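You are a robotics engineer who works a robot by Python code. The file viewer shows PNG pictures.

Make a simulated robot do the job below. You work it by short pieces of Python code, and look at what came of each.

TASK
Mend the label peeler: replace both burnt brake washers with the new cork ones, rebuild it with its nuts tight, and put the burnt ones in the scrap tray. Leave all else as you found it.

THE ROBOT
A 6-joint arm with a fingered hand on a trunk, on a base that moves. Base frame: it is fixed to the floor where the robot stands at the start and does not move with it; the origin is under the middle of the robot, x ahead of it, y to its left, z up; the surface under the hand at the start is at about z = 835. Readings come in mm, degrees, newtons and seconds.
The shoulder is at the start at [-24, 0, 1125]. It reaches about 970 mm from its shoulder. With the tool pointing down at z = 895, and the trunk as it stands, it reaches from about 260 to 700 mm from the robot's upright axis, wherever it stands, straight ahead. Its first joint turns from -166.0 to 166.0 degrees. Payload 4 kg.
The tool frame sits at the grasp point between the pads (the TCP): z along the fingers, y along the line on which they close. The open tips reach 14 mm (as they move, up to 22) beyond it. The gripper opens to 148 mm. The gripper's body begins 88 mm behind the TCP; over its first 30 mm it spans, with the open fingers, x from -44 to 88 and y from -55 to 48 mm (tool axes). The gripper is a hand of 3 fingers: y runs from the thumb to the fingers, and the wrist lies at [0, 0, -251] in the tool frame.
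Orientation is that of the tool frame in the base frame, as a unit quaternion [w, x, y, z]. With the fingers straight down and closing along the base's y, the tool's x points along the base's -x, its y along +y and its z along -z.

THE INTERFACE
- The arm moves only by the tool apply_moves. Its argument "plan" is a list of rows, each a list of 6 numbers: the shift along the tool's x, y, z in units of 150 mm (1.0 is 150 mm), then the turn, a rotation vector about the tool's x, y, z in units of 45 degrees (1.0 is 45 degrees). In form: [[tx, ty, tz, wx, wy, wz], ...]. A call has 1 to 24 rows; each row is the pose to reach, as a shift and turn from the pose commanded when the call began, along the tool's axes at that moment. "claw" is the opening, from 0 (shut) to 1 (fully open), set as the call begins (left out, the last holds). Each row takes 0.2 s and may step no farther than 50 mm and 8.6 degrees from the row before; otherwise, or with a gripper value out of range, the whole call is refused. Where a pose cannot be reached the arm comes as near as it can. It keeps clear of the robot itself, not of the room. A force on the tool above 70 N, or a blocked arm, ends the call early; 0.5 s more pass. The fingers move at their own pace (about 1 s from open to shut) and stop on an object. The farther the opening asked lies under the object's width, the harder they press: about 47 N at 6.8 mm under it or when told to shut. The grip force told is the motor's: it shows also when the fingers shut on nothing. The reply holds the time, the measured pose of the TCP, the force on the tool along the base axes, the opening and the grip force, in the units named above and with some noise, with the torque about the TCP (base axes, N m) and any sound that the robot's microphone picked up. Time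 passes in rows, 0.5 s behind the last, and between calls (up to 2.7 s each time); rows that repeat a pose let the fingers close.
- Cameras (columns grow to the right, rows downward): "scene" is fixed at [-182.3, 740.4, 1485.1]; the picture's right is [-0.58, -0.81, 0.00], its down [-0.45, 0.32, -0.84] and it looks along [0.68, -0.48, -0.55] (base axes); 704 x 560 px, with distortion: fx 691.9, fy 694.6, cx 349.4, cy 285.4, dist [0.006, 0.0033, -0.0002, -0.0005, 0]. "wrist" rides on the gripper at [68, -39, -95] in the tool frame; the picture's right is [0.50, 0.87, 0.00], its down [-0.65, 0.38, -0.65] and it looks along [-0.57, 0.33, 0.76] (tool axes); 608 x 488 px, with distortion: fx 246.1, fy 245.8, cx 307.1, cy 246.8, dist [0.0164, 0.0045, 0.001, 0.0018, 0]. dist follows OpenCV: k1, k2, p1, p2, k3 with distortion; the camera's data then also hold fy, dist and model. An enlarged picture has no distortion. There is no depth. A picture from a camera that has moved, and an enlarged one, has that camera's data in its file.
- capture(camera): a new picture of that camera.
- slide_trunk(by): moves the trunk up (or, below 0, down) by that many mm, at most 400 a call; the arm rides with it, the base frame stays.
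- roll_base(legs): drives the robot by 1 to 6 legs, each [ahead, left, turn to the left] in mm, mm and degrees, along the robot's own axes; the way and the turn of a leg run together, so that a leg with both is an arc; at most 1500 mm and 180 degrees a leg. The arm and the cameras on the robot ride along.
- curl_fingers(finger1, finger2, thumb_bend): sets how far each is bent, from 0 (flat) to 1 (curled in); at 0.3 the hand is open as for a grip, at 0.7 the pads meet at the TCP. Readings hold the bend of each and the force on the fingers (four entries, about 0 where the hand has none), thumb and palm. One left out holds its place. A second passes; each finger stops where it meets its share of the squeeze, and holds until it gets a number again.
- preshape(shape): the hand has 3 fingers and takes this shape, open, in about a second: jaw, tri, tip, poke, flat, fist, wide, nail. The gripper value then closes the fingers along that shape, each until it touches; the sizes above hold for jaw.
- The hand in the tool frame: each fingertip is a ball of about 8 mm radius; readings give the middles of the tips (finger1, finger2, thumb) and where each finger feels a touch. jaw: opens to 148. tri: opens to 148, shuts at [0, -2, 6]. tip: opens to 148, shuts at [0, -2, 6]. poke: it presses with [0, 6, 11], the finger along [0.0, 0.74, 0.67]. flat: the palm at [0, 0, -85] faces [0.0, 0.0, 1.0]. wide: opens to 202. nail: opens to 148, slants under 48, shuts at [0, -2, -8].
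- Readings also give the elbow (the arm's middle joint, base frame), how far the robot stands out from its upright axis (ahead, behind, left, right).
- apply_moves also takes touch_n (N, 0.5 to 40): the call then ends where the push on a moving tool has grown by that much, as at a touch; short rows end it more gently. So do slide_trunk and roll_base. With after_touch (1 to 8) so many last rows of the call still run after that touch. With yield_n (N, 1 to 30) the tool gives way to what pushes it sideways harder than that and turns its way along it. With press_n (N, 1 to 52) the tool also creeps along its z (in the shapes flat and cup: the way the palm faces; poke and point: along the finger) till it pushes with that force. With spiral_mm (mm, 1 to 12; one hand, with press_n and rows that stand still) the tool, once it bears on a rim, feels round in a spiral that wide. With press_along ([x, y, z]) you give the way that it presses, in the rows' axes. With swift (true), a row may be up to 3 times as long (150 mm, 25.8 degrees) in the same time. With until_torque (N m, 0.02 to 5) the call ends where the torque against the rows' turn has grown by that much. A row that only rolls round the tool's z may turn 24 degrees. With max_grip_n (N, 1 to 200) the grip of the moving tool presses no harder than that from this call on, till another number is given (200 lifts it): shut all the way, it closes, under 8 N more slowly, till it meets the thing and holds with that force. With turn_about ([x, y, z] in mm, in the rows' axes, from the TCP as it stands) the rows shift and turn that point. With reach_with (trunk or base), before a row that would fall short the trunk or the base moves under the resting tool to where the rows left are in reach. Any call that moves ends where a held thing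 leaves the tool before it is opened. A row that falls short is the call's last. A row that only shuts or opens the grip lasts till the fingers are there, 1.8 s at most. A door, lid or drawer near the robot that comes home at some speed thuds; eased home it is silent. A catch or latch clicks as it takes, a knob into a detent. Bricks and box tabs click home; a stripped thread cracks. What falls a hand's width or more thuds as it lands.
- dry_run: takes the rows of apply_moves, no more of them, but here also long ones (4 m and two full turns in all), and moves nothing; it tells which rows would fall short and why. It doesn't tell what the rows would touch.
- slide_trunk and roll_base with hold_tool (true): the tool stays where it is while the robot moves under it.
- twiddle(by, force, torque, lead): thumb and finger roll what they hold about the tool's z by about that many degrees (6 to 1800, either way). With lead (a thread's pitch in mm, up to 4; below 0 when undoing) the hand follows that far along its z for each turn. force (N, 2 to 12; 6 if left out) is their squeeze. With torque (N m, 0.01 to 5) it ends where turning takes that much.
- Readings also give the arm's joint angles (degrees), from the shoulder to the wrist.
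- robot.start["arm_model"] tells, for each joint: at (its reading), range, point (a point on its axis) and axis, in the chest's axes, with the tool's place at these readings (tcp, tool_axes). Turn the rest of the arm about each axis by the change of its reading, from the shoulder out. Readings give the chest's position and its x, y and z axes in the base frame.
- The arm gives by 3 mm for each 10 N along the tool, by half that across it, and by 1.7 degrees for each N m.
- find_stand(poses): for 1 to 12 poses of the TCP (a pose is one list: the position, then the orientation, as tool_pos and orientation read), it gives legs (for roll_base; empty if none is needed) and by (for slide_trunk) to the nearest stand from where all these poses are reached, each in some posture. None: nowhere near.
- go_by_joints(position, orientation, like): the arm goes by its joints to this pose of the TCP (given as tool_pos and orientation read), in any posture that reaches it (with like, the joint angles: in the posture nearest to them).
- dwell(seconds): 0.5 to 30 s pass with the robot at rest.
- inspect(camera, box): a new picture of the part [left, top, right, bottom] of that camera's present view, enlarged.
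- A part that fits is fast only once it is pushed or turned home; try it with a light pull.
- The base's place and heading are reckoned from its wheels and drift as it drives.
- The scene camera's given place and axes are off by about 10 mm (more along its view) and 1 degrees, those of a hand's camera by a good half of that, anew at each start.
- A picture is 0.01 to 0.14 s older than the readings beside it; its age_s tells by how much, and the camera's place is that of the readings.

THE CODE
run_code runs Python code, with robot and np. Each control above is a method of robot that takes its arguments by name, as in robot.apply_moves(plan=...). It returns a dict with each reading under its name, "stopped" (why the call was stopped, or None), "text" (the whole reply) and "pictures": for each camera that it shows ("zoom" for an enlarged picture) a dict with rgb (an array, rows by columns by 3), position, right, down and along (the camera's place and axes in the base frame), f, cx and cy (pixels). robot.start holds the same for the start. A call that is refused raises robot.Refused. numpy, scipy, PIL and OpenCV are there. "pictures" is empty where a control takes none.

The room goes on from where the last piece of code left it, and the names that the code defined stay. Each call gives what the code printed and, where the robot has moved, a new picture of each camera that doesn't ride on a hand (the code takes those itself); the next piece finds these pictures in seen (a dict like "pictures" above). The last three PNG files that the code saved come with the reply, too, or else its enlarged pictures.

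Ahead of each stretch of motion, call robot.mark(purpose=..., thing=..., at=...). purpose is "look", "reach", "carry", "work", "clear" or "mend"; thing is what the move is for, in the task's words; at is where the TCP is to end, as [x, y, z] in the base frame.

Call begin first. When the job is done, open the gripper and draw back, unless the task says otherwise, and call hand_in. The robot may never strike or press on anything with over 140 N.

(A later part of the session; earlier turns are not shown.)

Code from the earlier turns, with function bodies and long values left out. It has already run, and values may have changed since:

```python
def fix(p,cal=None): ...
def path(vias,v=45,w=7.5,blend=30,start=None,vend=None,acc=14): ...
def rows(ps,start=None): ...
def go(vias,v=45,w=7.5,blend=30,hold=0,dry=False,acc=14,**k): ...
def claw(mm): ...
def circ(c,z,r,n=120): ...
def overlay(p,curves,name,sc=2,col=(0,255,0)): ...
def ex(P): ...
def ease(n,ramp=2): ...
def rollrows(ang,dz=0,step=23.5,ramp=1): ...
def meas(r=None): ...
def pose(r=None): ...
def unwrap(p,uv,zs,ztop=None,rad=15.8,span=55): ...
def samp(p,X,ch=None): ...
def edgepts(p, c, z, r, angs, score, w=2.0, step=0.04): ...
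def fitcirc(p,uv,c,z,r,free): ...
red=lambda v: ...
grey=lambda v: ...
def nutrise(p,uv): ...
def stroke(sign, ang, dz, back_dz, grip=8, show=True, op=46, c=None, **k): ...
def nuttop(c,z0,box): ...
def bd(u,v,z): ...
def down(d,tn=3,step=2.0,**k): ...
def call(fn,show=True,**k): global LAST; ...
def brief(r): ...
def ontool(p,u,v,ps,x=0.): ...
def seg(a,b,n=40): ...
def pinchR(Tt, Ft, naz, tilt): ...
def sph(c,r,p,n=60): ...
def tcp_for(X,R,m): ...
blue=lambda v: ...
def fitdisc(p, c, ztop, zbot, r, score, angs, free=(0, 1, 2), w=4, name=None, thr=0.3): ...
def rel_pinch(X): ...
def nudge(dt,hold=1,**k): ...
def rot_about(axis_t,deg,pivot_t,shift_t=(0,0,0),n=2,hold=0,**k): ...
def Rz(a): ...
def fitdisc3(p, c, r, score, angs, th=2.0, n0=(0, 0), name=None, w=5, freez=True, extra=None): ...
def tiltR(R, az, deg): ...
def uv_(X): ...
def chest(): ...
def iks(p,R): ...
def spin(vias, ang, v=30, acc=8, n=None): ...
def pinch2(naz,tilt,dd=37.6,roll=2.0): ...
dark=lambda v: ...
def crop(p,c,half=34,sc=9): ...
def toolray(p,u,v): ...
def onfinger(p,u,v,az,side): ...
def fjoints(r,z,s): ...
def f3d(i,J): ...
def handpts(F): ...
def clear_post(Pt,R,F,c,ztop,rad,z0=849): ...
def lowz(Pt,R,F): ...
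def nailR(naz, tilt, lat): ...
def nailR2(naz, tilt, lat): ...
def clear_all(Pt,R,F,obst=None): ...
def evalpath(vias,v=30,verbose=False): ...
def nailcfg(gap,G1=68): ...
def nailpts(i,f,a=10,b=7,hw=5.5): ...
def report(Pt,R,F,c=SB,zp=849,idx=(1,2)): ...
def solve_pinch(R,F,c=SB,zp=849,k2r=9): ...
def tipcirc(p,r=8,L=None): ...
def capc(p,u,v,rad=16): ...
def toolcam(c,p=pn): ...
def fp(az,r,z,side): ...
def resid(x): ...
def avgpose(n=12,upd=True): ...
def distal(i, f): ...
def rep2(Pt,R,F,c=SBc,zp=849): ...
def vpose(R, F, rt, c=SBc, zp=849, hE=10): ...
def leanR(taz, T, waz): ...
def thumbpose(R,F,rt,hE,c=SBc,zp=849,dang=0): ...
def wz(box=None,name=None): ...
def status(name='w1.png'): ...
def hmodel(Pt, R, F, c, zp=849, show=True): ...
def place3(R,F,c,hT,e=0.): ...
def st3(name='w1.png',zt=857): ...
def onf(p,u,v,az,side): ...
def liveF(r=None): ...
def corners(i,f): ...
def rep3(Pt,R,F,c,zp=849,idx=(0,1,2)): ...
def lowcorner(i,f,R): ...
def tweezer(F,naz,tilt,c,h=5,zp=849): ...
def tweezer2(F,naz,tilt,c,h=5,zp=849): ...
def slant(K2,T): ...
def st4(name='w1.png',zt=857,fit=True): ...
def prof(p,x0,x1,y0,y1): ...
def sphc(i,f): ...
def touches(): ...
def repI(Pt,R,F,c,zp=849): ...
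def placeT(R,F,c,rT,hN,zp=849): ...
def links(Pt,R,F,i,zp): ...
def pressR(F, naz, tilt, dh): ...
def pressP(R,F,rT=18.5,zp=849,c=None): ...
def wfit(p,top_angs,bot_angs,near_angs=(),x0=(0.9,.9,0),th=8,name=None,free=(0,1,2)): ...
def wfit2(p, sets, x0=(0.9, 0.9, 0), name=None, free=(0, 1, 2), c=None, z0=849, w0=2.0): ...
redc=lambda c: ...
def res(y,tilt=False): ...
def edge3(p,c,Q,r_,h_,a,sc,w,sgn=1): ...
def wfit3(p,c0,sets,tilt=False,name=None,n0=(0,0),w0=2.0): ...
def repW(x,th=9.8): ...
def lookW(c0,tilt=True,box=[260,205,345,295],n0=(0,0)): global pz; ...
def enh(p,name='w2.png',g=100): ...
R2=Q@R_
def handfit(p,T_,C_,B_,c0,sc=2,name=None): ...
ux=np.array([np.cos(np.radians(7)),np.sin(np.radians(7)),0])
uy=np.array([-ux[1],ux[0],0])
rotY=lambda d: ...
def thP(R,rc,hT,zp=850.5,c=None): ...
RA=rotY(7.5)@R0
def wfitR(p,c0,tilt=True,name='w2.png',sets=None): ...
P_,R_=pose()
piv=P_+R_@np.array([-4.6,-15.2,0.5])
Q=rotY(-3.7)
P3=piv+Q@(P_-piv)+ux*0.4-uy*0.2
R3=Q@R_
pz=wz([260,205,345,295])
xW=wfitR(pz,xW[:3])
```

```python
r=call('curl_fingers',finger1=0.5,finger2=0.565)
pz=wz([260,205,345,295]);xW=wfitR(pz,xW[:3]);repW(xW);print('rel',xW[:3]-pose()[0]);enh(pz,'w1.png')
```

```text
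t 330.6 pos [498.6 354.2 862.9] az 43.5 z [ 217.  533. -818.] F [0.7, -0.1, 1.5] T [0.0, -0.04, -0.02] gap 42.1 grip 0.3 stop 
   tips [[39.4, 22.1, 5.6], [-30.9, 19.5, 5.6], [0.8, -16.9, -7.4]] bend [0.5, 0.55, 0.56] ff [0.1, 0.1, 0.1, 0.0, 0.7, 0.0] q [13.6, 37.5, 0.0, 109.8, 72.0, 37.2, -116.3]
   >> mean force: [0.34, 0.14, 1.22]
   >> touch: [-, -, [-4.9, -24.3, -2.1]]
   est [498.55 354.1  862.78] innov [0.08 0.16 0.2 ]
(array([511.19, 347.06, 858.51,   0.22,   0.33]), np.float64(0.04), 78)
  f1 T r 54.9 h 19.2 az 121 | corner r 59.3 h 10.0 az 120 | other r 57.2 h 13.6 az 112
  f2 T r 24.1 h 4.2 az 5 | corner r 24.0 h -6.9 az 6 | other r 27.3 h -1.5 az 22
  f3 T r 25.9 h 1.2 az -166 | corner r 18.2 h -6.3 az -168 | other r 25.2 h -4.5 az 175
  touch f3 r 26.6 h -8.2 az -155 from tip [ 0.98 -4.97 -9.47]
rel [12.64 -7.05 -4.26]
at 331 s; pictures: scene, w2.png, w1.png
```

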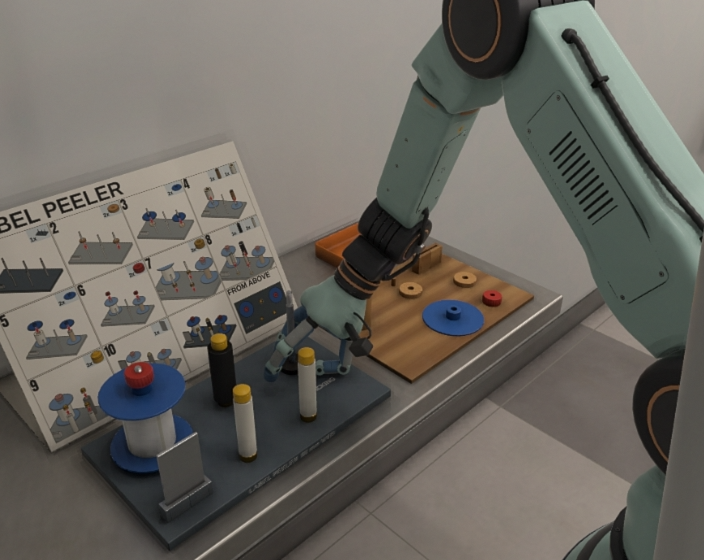

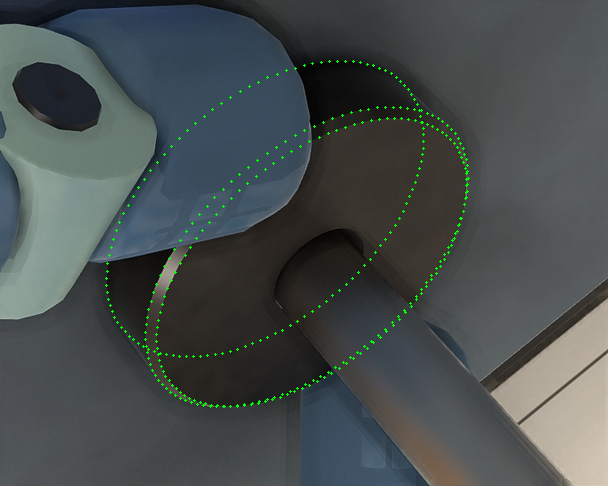

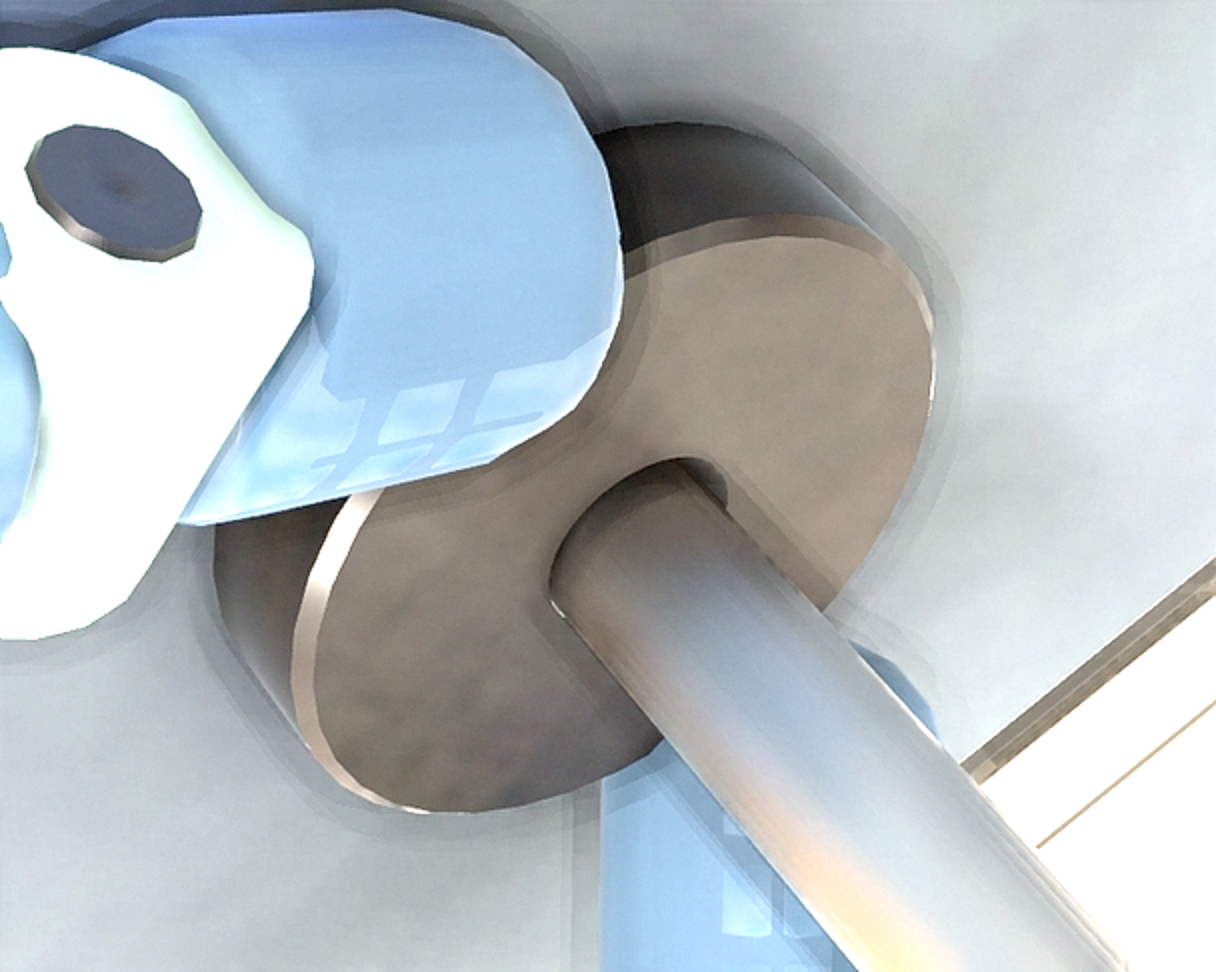

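```python
r=call('curl_fingers',finger1=0.5,finger2=0.582)
pz=wz([260,205,345,295]);xW=wfitR(pz,xW[:3]);repW(xW);print('rel',xW[:3]-pose()[0]);enh(pz,'w1.png')
```

```text
t 331.5 pos [498.5 354.2 862.9] az 43.6 z [ 218.  531. -819.] F [1.7, -0.3, 2.0] T [-0.02, -0.02, -0.01] gap 42.2 grip 0.3 stop 
   tips [[39.4, 22.1, 5.6], [-29.8, 19.9, 6.8], [0.7, -18.7, -7.6]] bend [0.5, 0.55, 0.56] ff [0.1, 0.1, 0.0, 0.0, 1.0, 0.0] q [13.6, 37.5, 0.0, 109.8, 72.0, 37.2, -116.3]
   >> mean force: [0.91, -0.24, 2.31]
   >> touch: [-, -, [-5.4, -23.6, -2.4]]
   est [498.53 354.14 862.83] innov [-0.05  0.1   0.12]
(array([511.27, 347.18, 858.53,   0.21,   0.27]), np.float64(0.033), 78)
  f1 T r 54.9 h 19.2 az 121 | corner r 59.3 h 10.0 az 120 | other r 57.1 h 13.6 az 112
  f2 T r 23.9 h 3.7 az 9 | corner r 23.6 h -7.9 az 8 | other r 27.1 h -2.5 az 24
  f3 T r 27.4 h 0.5 az -164 | corner r 19.7 h -7.1 az -165 | other r 26.4 h -5.2 az 178
  touch f3 r 26.1 h -7.6 az -154 from tip [ 2.79 -3.83 -8.11]
rel [12.74 -6.96 -4.3 ]
at 332 s; pictures: scene, w2.png, w1.png
```

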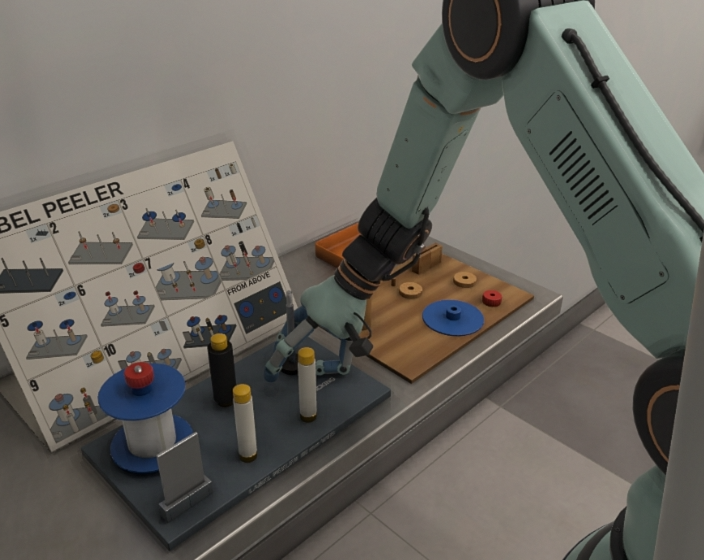

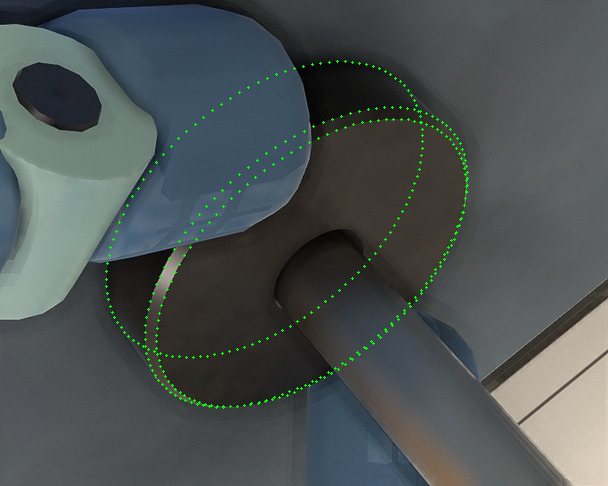

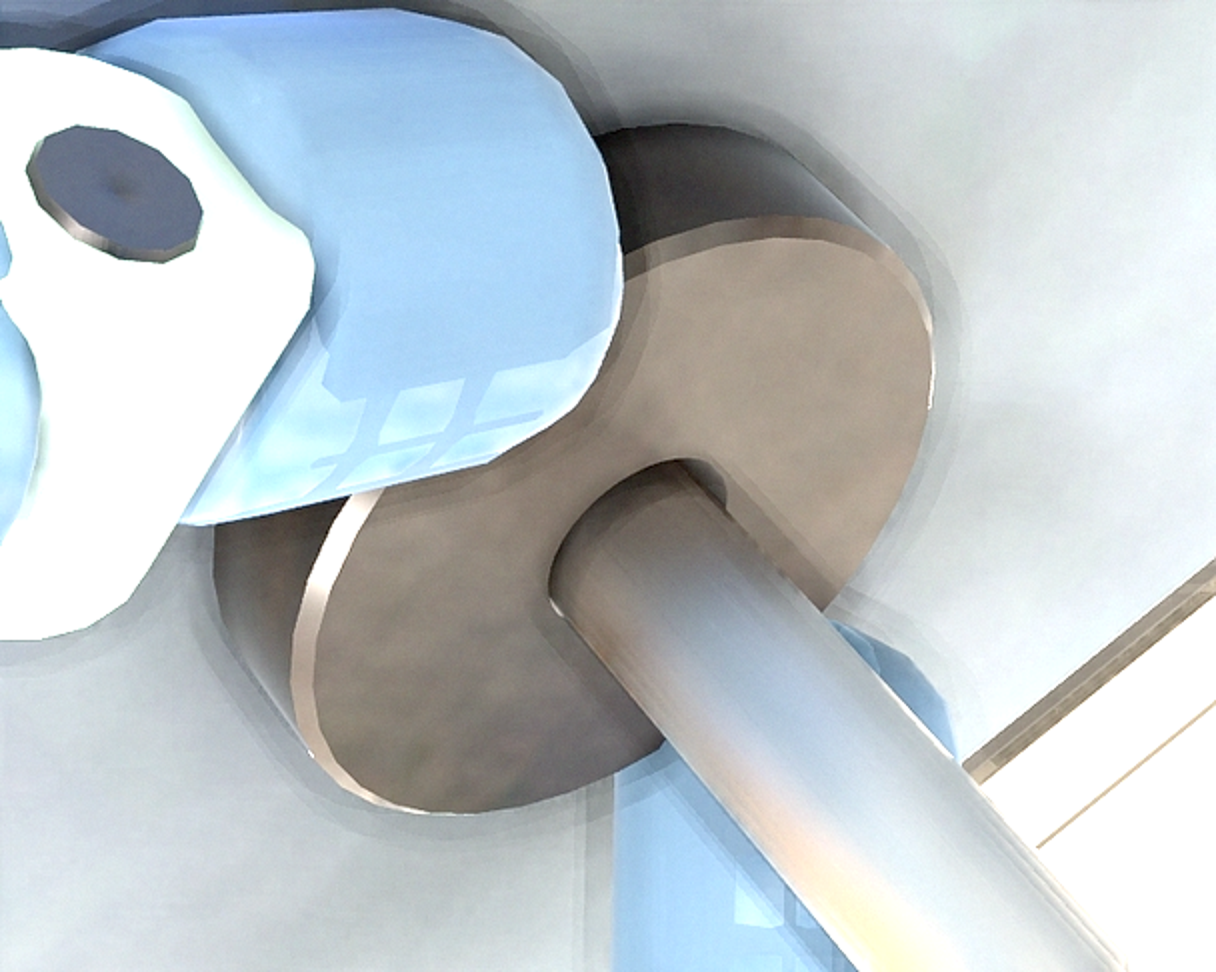

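```python
P_,R_=pose()
r=call('apply_moves',plan=rows([(P_+ux*0.6-uy*0.7+[0,0,1.0],R_)]))
r=call('curl_fingers',finger1=0.5,finger2=0.582)
pz=wz([260,205,345,295]);xW=wfitR(pz,xW[:3]);repW(xW);print('rel',xW[:3]-pose()[0]);enh(pz,'w1.png')
```

```text
t 332.2 pos [499.6 353.9 865.3] az 43.5 z [ 217.  533. -818.] F [0.8, 0.2, 0.4] T [-0.01, 0.01, 0.06] gap 42.3 grip 1.8 stop 
   tips [[39.4, 22.1, 5.6], [-29.4, 18.1, 6.2], [0.7, -18.7, -7.6]] bend [0.5, 0.56, 0.56] ff [0.0, 2.5, 0.0, 0.0, 1.8, 0.1] q [13.6, 37.4, 0.0, 109.8, 71.8, 37.3, -116.1]
   >> touch: [-, [-27.1, 13.2, 8.1], [-4.6, -16.9, 2.1]]
   est [499.48 353.79 864.86] innov [0.39 0.38 1.47]
t 333.1 pos [499.7 353.8 865.8] az 43.8 z [ 219.  535. -816.] F [2.2, 2.0, 2.5] T [0.01, -0.11, 0.06] gap 42.3 grip 4.1 stop 
   tips [[39.4, 22.1, 5.6], [-28.8, 17.0, 7.5], [0.9, -17.9, -6.0]] bend [0.5, 0.56, 0.56] ff [0.0, 5.7, 0.1, 0.0, 2.4, 0.0] q [13.7, 37.3, 0.0, 109.8, 71.9, 37.4, -116.4]
   >> mean force: [1.65, 0.81, 2.56]
   >> touch: [-, [-26.8, 12.4, 7.9], [-5.1, -17.7, 2.2]]
   est [499.48 353.79 864.86] innov [0.22 0.01 0.94]
(array([512.01, 346.96, 859.36,  -0.39,   0.84]), np.float64(0.067), 78)
  f1 T r 54.6 h 20.6 az 121 | corner r 59.0 h 11.5 az 120 | other r 56.9 h 15.2 az 112
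  f2 T r 21.6 h 3.2 az 8 | corner r 21.9 h -7.3 az 11 | other r 25.7 h -1.8 az 27
  f3 T r 26.2 h 0.5 az -166 | corner r 18.4 h -7.0 az -168 | other r 25.4 h -5.1 az 175
  touch f2 r 17.3 h 0.7 az 6 from tip [-4.24 -1.22 -2.41]
  touch f3 r 19.6 h -7.2 az -164 from tip [ 6.48  0.79 -7.79]
rel [12.53 -6.82 -5.5 ]
at 333 s; pictures: scene, w2.png, w1.png
```

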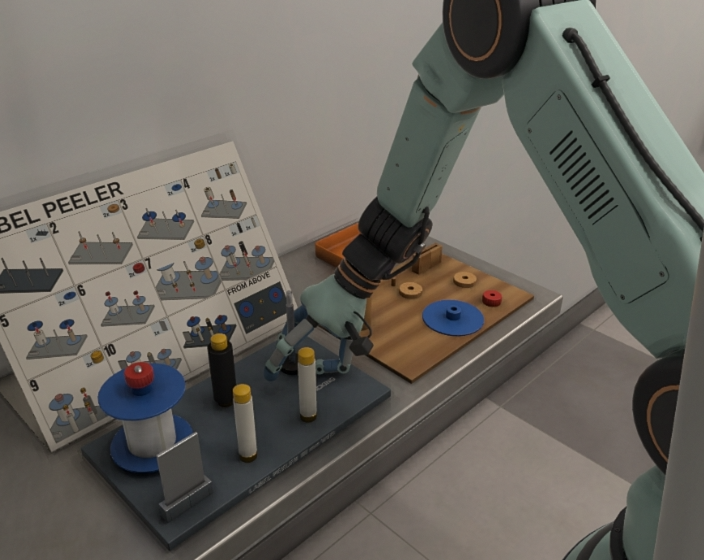

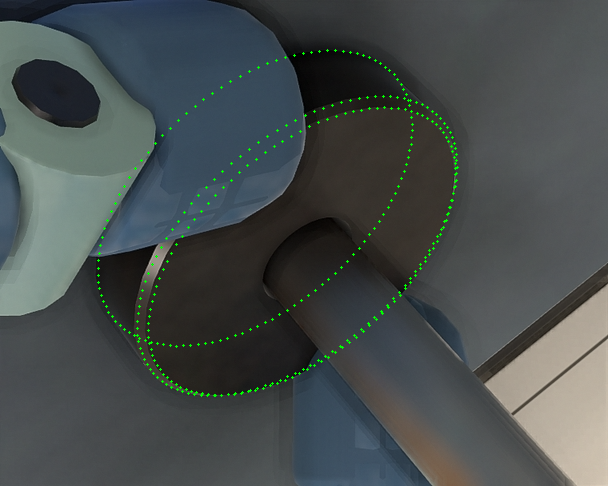

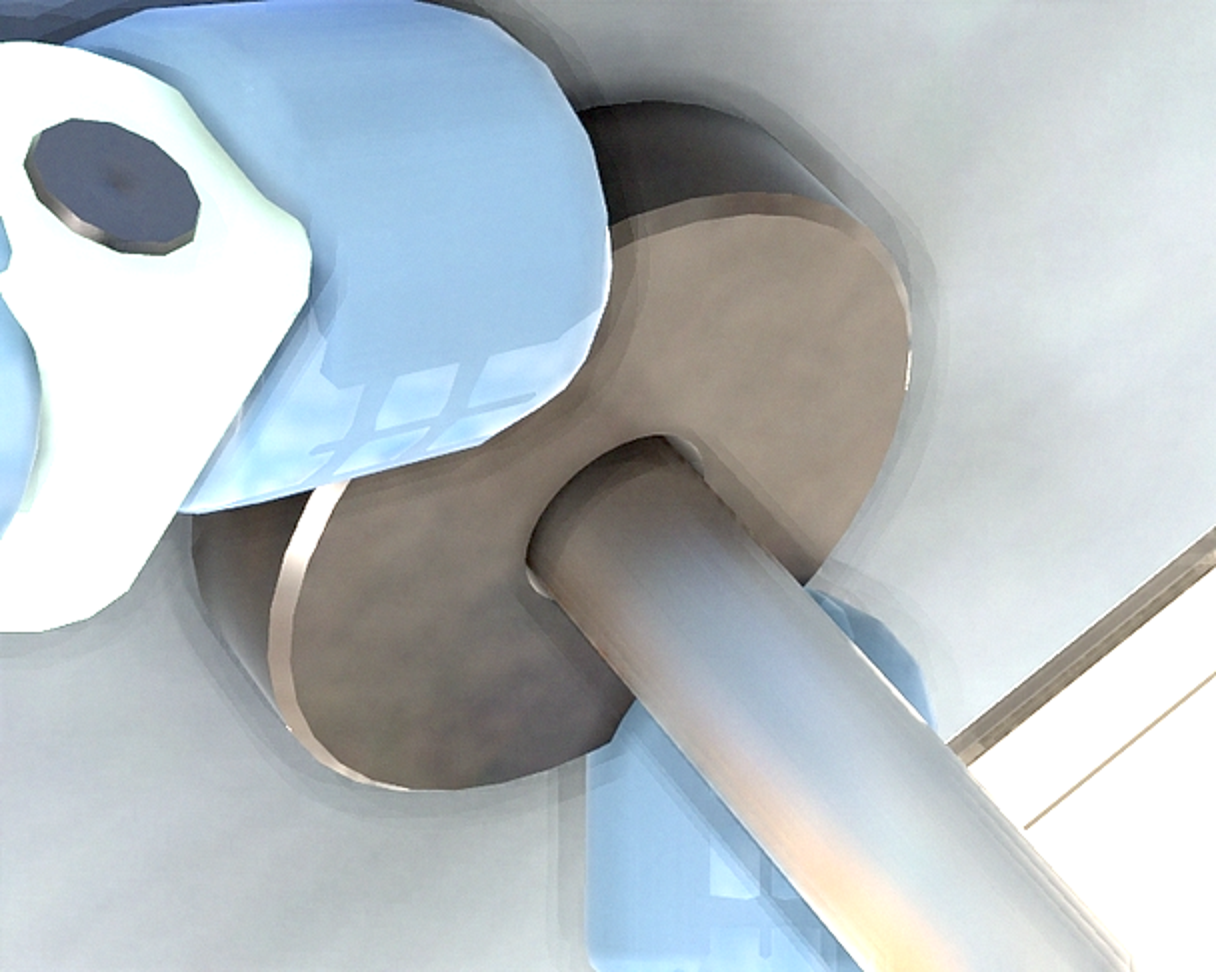

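```python
robot.mark(purpose='carry',thing='burnt brake washer from the backing spindle',at=[500,354,890])
P_,R_=pose();d=np.array([1.0,0.4,0])
r=call('apply_moves',plan=rows([(P_+d+[0,0,.5],R_),(P_+d+[0,0,5],R_),(P_+d+[0,0,15],R_),(P_+d+[0,0,25],R_)]))
pz=wz([260,205,345,295]);enh(pz,'w1.png')
xW=wfitR(pz,xW[:3]+[0,0,24]);repW(xW);print('rel',xW[:3]-pose()[0])
```

```text
t 334.7 pos [499.2 353.2 889.1] az 43.4 z [ 218.  533. -817.] F [0.1, 0.1, -0.7] T [-0.01, 0.02, 0.0] gap 41.5 grip 0.1 stop stopped in row 4: the held thing left the tool; the commanded pose is now the measured one
   tips [[39.4, 22.1, 5.6], [-25.4, 14.7, 6.5], [0.1, -16.7, -7.4]] bend [0.5, 0.58, 0.56] ff [0.0, 0.1, 0.0, 0.0, 0.1, 0.0] q [13.7, 34.3, 0.0, 110.1, 68.3, 38.4, -111.8]
   est [499.2 353.2 889.1] innov None
(array([511.74, 347.62, 884.12,  -1.71,   1.75]), np.float64(0.246), 78)
  f1 T r 53.3 h 20.7 az 122 | corner r 57.8 h 11.7 az 121 | other r 55.4 h 15.6 az 113
  f2 T r 17.2 h 3.1 az 6 | corner r 17.8 h -7.2 az 11 | other r 21.7 h -1.5 az 30
  f3 T r 25.8 h 1.0 az -162 | corner r 18.2 h -6.1 az -164 | other r 24.9 h -4.2 az 178
rel [12.54 -5.58 -4.98]
at 335 s; pictures: scene, w1.png, w2.png
```

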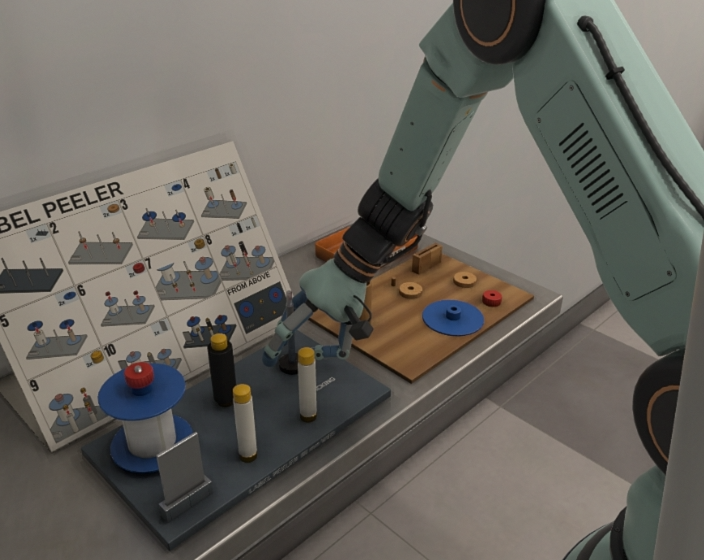

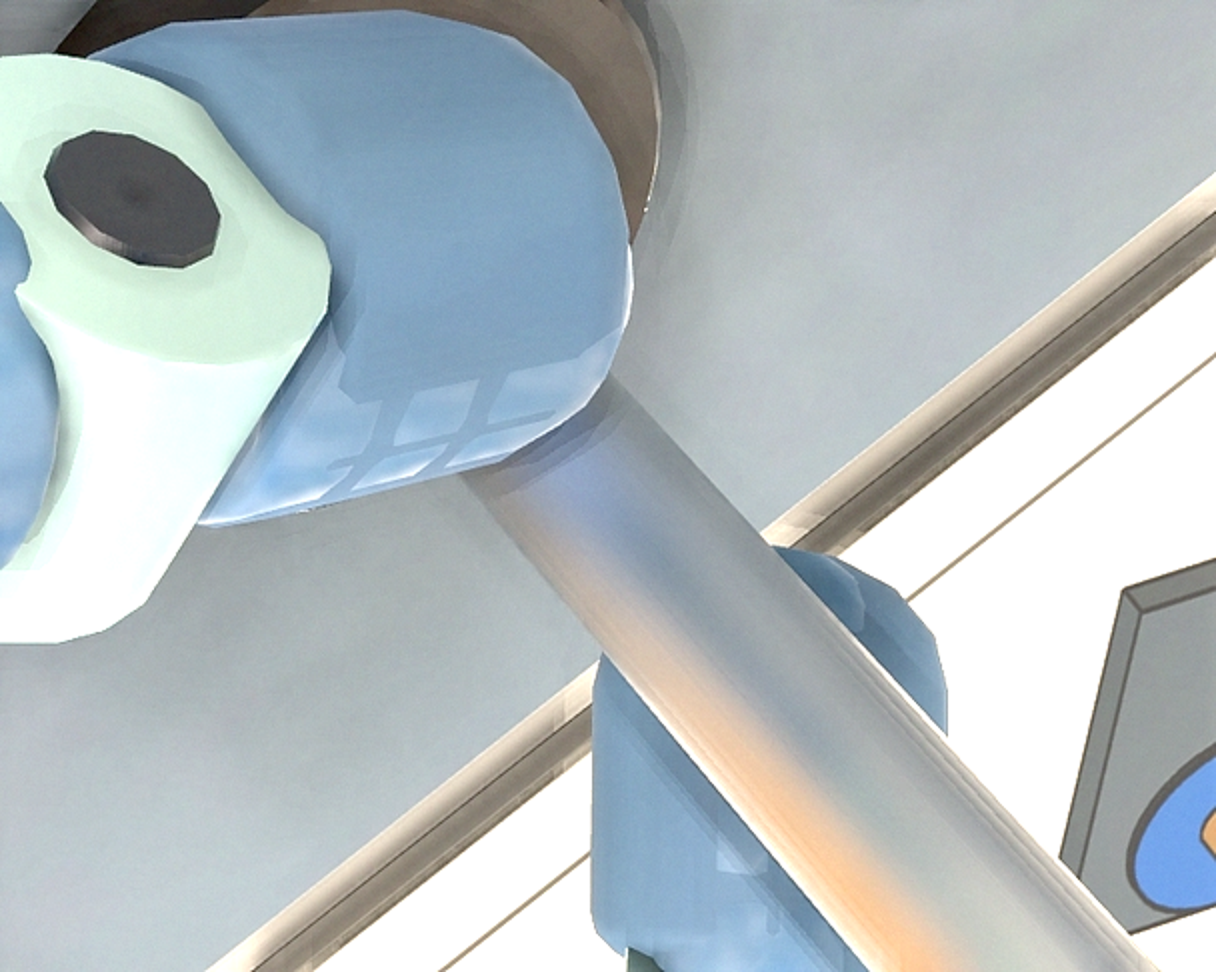

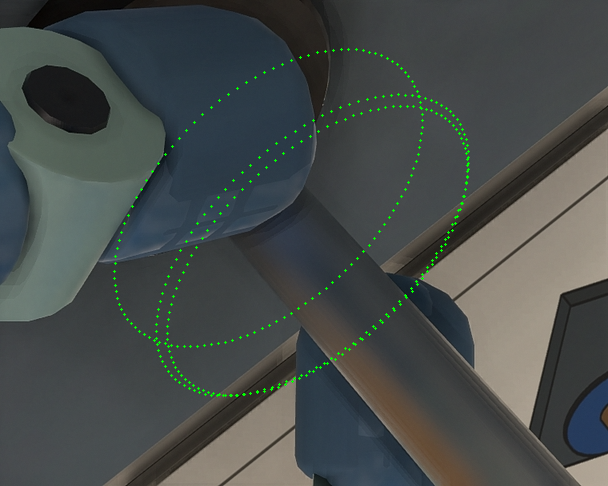

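```python
def T2n(r): return np.array([-.866*r,.5*r,6.])
cases=[('312 ok',R2,(14.5,-6.9,-5.8),30.3),('313 held',R2,(14.3,-7.6,-7.7),30.3),('320.5 free',RA,(14.13,-5.34,-6.97),32.3),('321.5 top',rotY(-3)@RA,(14.2,-5.6,-6.7),30.3),('328 blocked',rotY(-.8)@R2,(13.95,-7.28,-5.79),34),('333 pad',rotY(-4.5)@R2,(12.53,-6.82,-5.2),34)]
for n,R,rel,r_ in cases:
    X=R@T2n(r_)-rel;Y=R@np.array([-4.8,-15.6,1.2])-rel
    print(n,'T2 r %.1f h %.1f az %.0f'%(np.hypot(*X[:2]),X[2],np.degrees(np.arctan2(X[1],X[0]))),'thumb nail r %.1f h %.1f az %.0f'%(np.hypot(*Y[:2]),Y[2],np.degrees(np.arctan2(Y[1],Y[0]))))
```

```text
312 ok T2 r 16.3 h 6.3 az 9 thumb nail r 19.7 h -5.1 az -167
313 held T2 r 16.6 h 8.2 az 12 thumb nail r 19.4 h -3.2 az -169
320.5 free T2 r 18.4 h 8.1 az 2 thumb nail r 19.4 h -4.7 az -164
321.5 top T2 r 16.5 h 5.9 az 5 thumb nail r 20.0 h -4.6 az -165
328 blocked T2 r 20.3 h 6.5 az 6 thumb nail r 19.3 h -5.1 az -168
333 pad T2 r 21.6 h 3.7 az 4 thumb nail r 18.7 h -5.2 az -166
at 335 s; pictures: none, as the robot has not moved
```

```python
robot.mark(purpose='mend',thing='burnt brake washer on the backing spindle',at=[498,353,865])
r=call('curl_fingers',finger1=0.5,finger2=0.555)
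RG=rotY(0.7)@R2;REL=np.array([14.1,-6.7,-6.6]);Cs=np.array([511.6,346.3,858.4]);PA=Cs-REL
r=go([(PA-ux*1.8+[0,0,9],RG),(PA-ux*1.8,RG)],v=12,w=4,blend=4,acc=6,hold=1)
pz=wz([260,205,345,295]);xW=wfitR(pz,Cs);repW(xW);print('rel',xW[:3]-pose()[0])
```

```text
t 335.5 pos [499.3 353.2 889. ] az 43.4 z [ 218.  533. -817.] F [0.3, -0.5, 0.0] T [0.0, -0.01, 0.02] gap 41.5 grip 0.1 stop 
   tips [[39.4, 22.1, 5.6], [-31.4, 17.4, 6.4], [0.1, -16.7, -7.4]] bend [0.5, 0.55, 0.56] ff [0.0, 0.0, 0.0, 0.0, 0.0, 0.1] q [13.7, 34.3, 0.0, 110.1, 68.3, 38.4, -111.8]
   >> mean force: [-0.18, 0.05, 0.06]
   est [499.24 353.2  889.06] innov [ 0.1  0.  -0.1]
t 336.9 pos [495.1 352.1 864.4] az 45.7 z [ 296.  545. -785.] F [-0.8, 0.2, 0.1] T [0.01, 0.01, 0.01] gap 41.5 grip 0.2 stop 
   tips [[39.4, 22.1, 5.6], [-30.4, 17.7, 5.6], [0.1, -16.7, -7.4]] bend [0.5, 0.55, 0.56] ff [0.0, 0.5, 0.0, 0.0, 0.0, 0.0] q [14.3, 36.6, 0.0, 114.1, 83.9, 36.9, -131.2]
   >> touch: [-, [-30.5, 11.7, 11.1], -]
   est [495.47 352.51 864.76] innov [-0.61 -0.68 -0.6 ]
(array([511.99, 346.26, 858.17,   0.16,   0.24]), np.float64(0.037), 78)
  f1 T r 56.9 h 20.6 az 126 | corner r 60.9 h 11.4 az 124 | other r 58.2 h 15.8 az 116
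  f2 T r 18.6 h 8.9 az 2 | corner r 19.7 h -1.4 az 6 | other r 22.7 h 4.2 az 25
  f3 T r 29.0 h 2.2 az -166 | corner r 21.1 h -4.5 az -168 | other r 28.1 h -3.2 az 177
  touch f2 r 16.9 h 0.9 az 1 from tip [-1.64 -0.49 -7.96]
rel [16.52 -6.25 -6.59]
at 337 s; pictures: scene, w2.png
```

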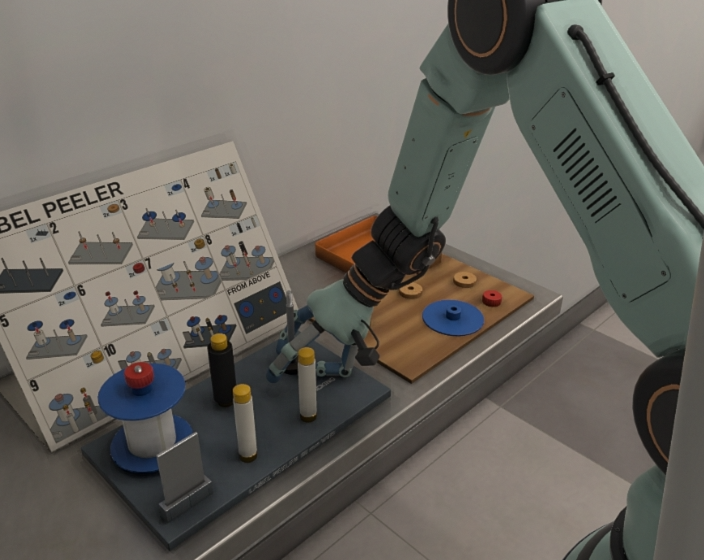

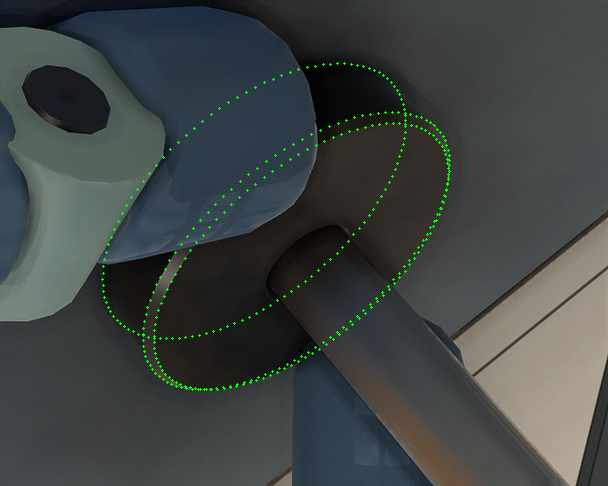

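```python
P_,R_=pose()
r=call('apply_moves',plan=rows([(P_+[2.3,0.3,0.1],R_)]))
r=call('curl_fingers',finger1=0.5,finger2=0.588)
def chk(c0):
    global pz,xW
    pz=wz([260,205,345,295]);xW=wfitR(pz,c0);repW(xW);P_,R_=pose();print('rel',xW[:3]-P_,'T2 nominal',R_@T2n(30.3)+P_-xW[:3]);enh(pz,'w1.png')
chk(xW[:3])
```

```text
t 337.4 pos [497.2 353.4 864.7] az 45.7 z [ 294.  544. -786.] F [-0.3, 0.1, -0.9] T [0.02, 0.03, 0.02] gap 41.5 grip 0.2 stop 
   tips [[39.4, 22.1, 5.6], [-32.1, 18.1, 6.1], [0.1, -16.7, -7.4]] bend [0.5, 0.55, 0.56] ff [0.0, 0.0, 0.0, 0.0, 0.4, 0.1] q [14.2, 36.9, 0.0, 113.5, 83.4, 36.9, -130.5]
   est [497.54 353.05 864.8 ] innov [-0.57  0.59 -0.16]
t 338.7 pos [498.2 353.4 866.9] az 45.9 z [ 298.  544. -784.] F [0.7, 0.2, 2.7] T [-0.02, -0.06, 0.04] gap 41.8 grip 3.1 stop 
   tips [[39.4, 22.1, 5.6], [-25.6, 14.9, 6.5], [0.1, -16.7, -7.4]] bend [0.5, 0.58, 0.56] ff [0.1, 4.3, 0.0, 0.0, 1.8, 0.0] q [14.2, 36.7, 0.0, 113.6, 83.6, 36.9, -130.7]
   >> mean force: [0.23, 0.06, 1.56]
   >> touch: [-, [-26.7, 11.2, 12.9], [-5.7, -15.6, 0.8]]
   est [498.   353.29 866.27] innov [0.66 0.35 2.1 ]
(array([511.92, 346.6 , 858.74,   0.1 ,   0.35]), np.float64(0.046), 78)
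  f1 T r 55.9 h 21.5 az 123 | corner r 59.9 h 12.3 az 122 | other r 57.6 h 16.7 az 114
  f2 T r 16.4 h 8.1 az 11 | corner r 17.8 h -2.2 az 14 | other r 21.7 h 3.5 az 34
  f3 T r 26.4 h 3.1 az -165 | corner r 18.4 h -3.5 az -168 | other r 25.5 h -2.3 az 175
  touch f2 r 17.3 h 0.7 az 12 from tip [ 0.7   0.69 -7.41]
  touch f3 r 18.7 h -3.4 az -164 from tip [ 7.55  1.52 -6.54]
rel [13.92 -6.7  -7.53] T2 nominal [16.66  2.47  8.5 ]
at 339 s; pictures: scene, w2.png, w1.png
```

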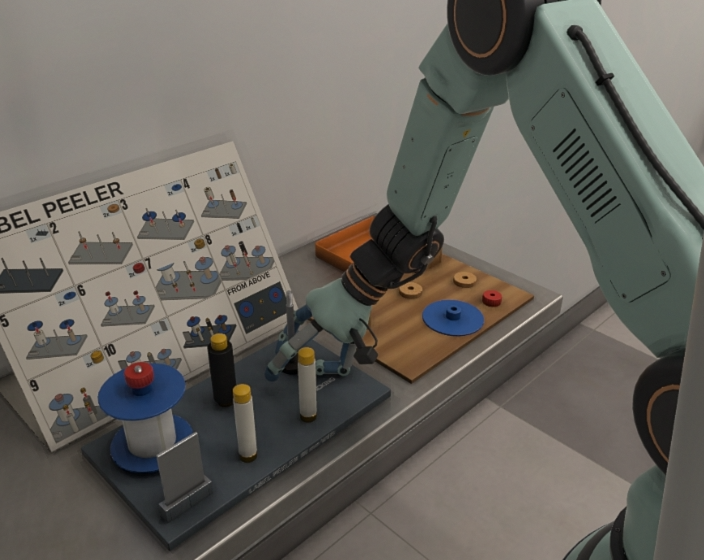

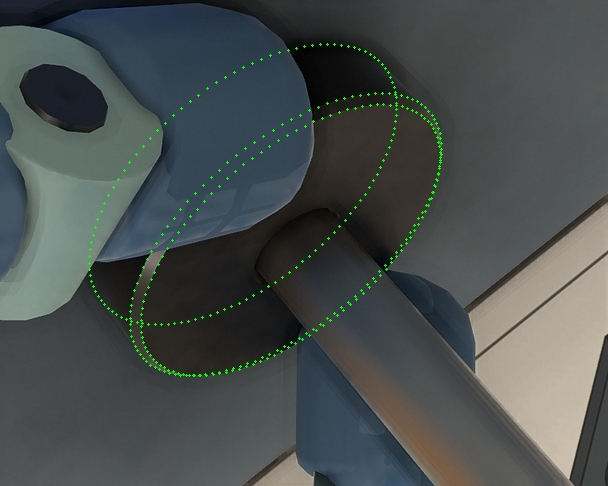

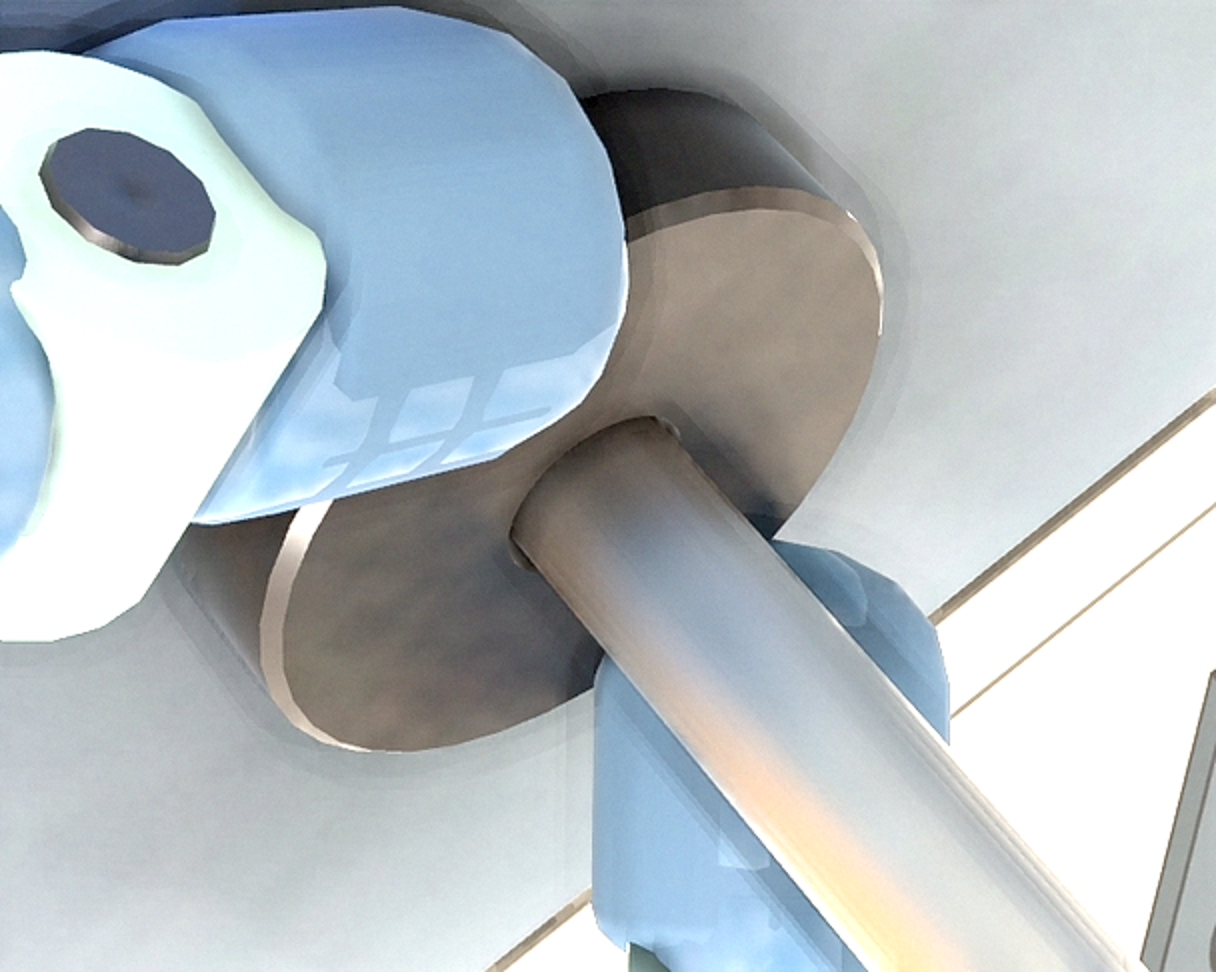

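```python
r=call('curl_fingers',finger1=0.5,finger2=0.53)
pz=wz([260,205,345,295]);xW=wfitR(pz,xW[:3]);print('rel',xW[:3]-pose()[0])
RL=rotY(-5.2)@R2;RELL=np.array([13.0,-7.0,-3.7])
r=call('apply_moves',plan=rows([(xW[:3]-RELL+[0,0,1],rotY(-3)@R2),(xW[:3]-RELL,RL),(xW[:3]-RELL,RL),(xW[:3]-RELL,RL)]),max_grip_n=16)
chk(xW[:3])
```

```text
t 339.6 pos [498.2 352.8 864.2] az 45.7 z [ 295.  545. -785.] F [-0.1, 0.6, 0.5] T [0.05, -0.02, 0.01] gap 41.3 grip 0.0 stop 
   tips [[39.4, 22.1, 5.6], [-34.0, 20.1, 6.4], [0.1, -16.7, -7.4]] bend [0.5, 0.53, 0.56] ff [0.0, 0.0, 0.0, 0.0, 0.1, 0.0] q [14.2, 36.9, 0.0, 113.6, 83.5, 36.9, -130.5]
   >> mean force: [-0.19, 0.02, 1.01]
   est [498.14 352.95 864.82] innov [ 0.2  -0.49 -2.07]
(array([513.51, 346.65, 858.02,  -0.71,   0.59]), np.float64(0.097), 78)
rel [15.37 -6.3  -6.8 ]
t 340.6 pos [499.4 353.7 862.8] az 43.3 z [ 210.  532. -820.] F [-1.7, 0.0, 1.5] T [-0.01, 0.04, -0.04] gap 41.5 grip 2.0 stop 
   tips [[39.4, 22.1, 5.6], [-34.0, 20.1, 6.4], [0.1, -16.7, -7.4]] bend [0.5, 0.53, 0.56] ff [0.1, 0.4, 0.1, 0.1, 3.6, 0.0] q [13.5, 37.8, 0.0, 109.1, 70.8, 37.4, -114.7]
   >> mean force: [-2.28, -0.36, 2.04]
   >> touch: [-, -, [-5.1, -17.8, -0.1]]
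   est [500.51 353.65 861.72] innov [-1.11  0.05  1.08]
(array([513.47, 345.62, 857.87,   0.12,   0.13]), np.float64(0.043), 78)
  f1 T r 55.8 h 19.1 az 120 | corner r 60.2 h 10.0 az 120 | other r 58.1 h 13.5 az 111
  f2 T r 26.6 h 2.4 az 4 | corner r 26.6 h -8.1 az 6 | other r 29.9 h -2.7 az 21
  f3 T r 25.5 h 0.9 az -168 | corner r 18.4 h -6.5 az -172 | other r 25.7 h -4.6 az 173
  touch f3 r 20.8 h -6.7 az -165 from tip [ 4.82  0.04 -7.64]
rel [12.97 -8.03 -3.85] T2 nominal [17.54  3.74  1.65]
at 341 s; pictures: scene, w2.png, w1.png
```

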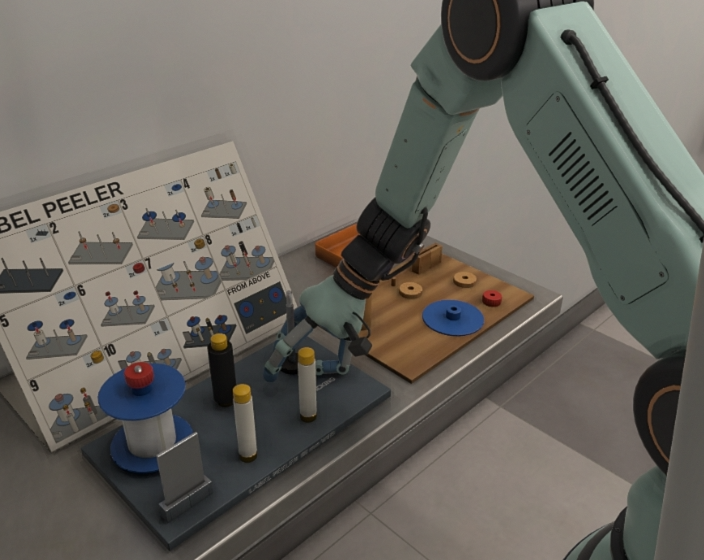

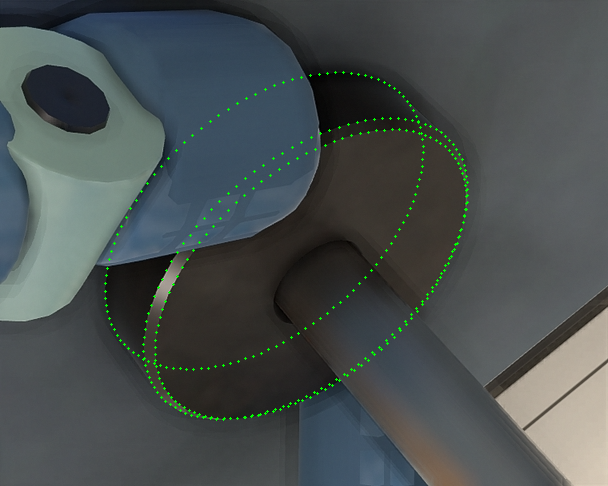

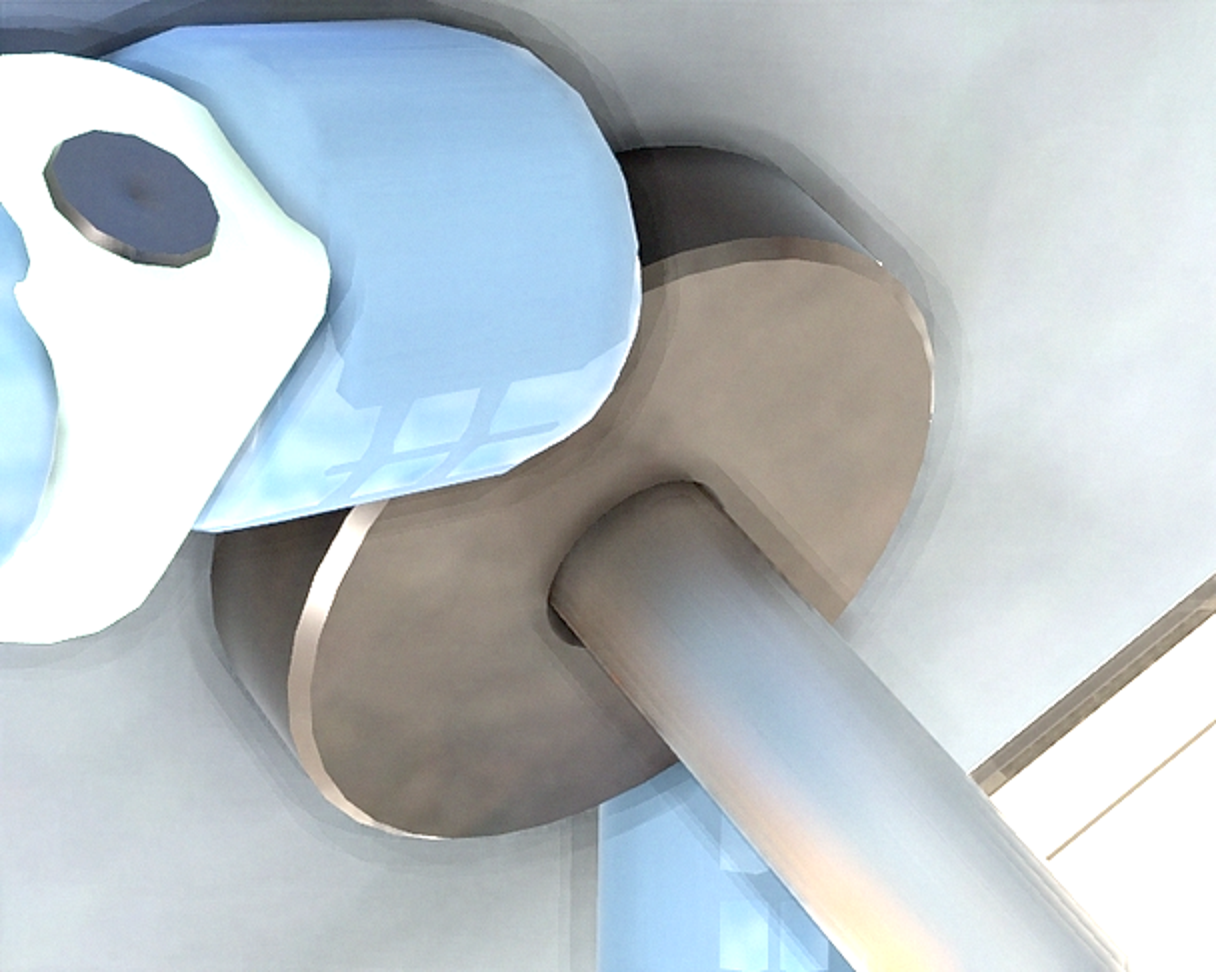

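```python
r=call('curl_fingers',finger1=0.5,finger2=0.563)
r=call('dwell',seconds=0.5)
chk(xW[:3])
```

```text
t 341.9 pos [501.6 353.5 863.2] az 43.3 z [ 215.  530. -820.] F [-0.3, -0.1, 4.2] T [-0.04, 0.0, -0.01] gap 42.4 grip 0.8 stop 
   tips [[39.4, 22.1, 5.6], [-30.2, 18.2, 6.8], [-0.3, -17.3, -6.4]] bend [0.5, 0.55, 0.56] ff [0.0, 0.4, 0.0, 0.1, 1.9, 0.1] q [13.5, 37.7, 0.0, 109.1, 70.9, 37.4, -114.8]
   >> mean force: [-1.48, -0.64, 3.64]
   >> touch: [-, [-31.7, 14.5, 15.8], [-4.8, -24.3, -1.7]]
   est [500.51 353.65 861.72] innov [ 1.09 -0.15  1.48]
t 342.4 pos [501.4 353.8 863.3] az 43.2 z [ 214.  533. -819.] F [0.2, 1.4, 5.4] T [-0.06, -0.12, 0.02] gap 42.4 grip 2.4 stop 
   tips [[39.4, 22.1, 5.6], [-32.0, 17.0, 5.2], [-0.3, -17.3, -6.4]] bend [0.5, 0.55, 0.56] ff [0.0, 2.3, 0.0, 0.1, 2.2, 0.0] q [13.5, 37.7, 0.0, 109.1, 71.0, 37.4, -115.0]
   >> mean force: [-0.85, 0.46, 5.3]
   >> touch: [-, [-33.4, 13.2, 16.1], [-4.4, -23.4, -2.3]]
   est [500.51 353.65 861.72] innov [0.89 0.15 1.58]
(array([512.74, 345.86, 856.95,   0.08,   0.42]), np.float64(0.041), 78)
  f1 T r 55.2 h 19.9 az 120 | corner r 59.7 h 10.8 az 119 | other r 57.6 h 14.3 az 111
  f2 T r 23.6 h 3.2 az 1 | corner r 24.0 h -6.4 az 7 | other r 27.4 h -0.9 az 23
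  f3 T r 24.7 h 0.5 az -166 | corner r 17.8 h -6.8 az -171 | other r 25.1 h -4.9 az 173
  touch f2 r 24.9 h -8.0 az 8 from tip [  1.04   2.76 -11.25]
  touch f3 r 25.6 h -7.0 az -158 from tip [ 0.22 -3.87 -7.47]
rel [12.23 -7.79 -4.77] T2 nominal [18.28  3.51  2.57]
at 342 s; pictures: scene, w2.png, w1.png
```

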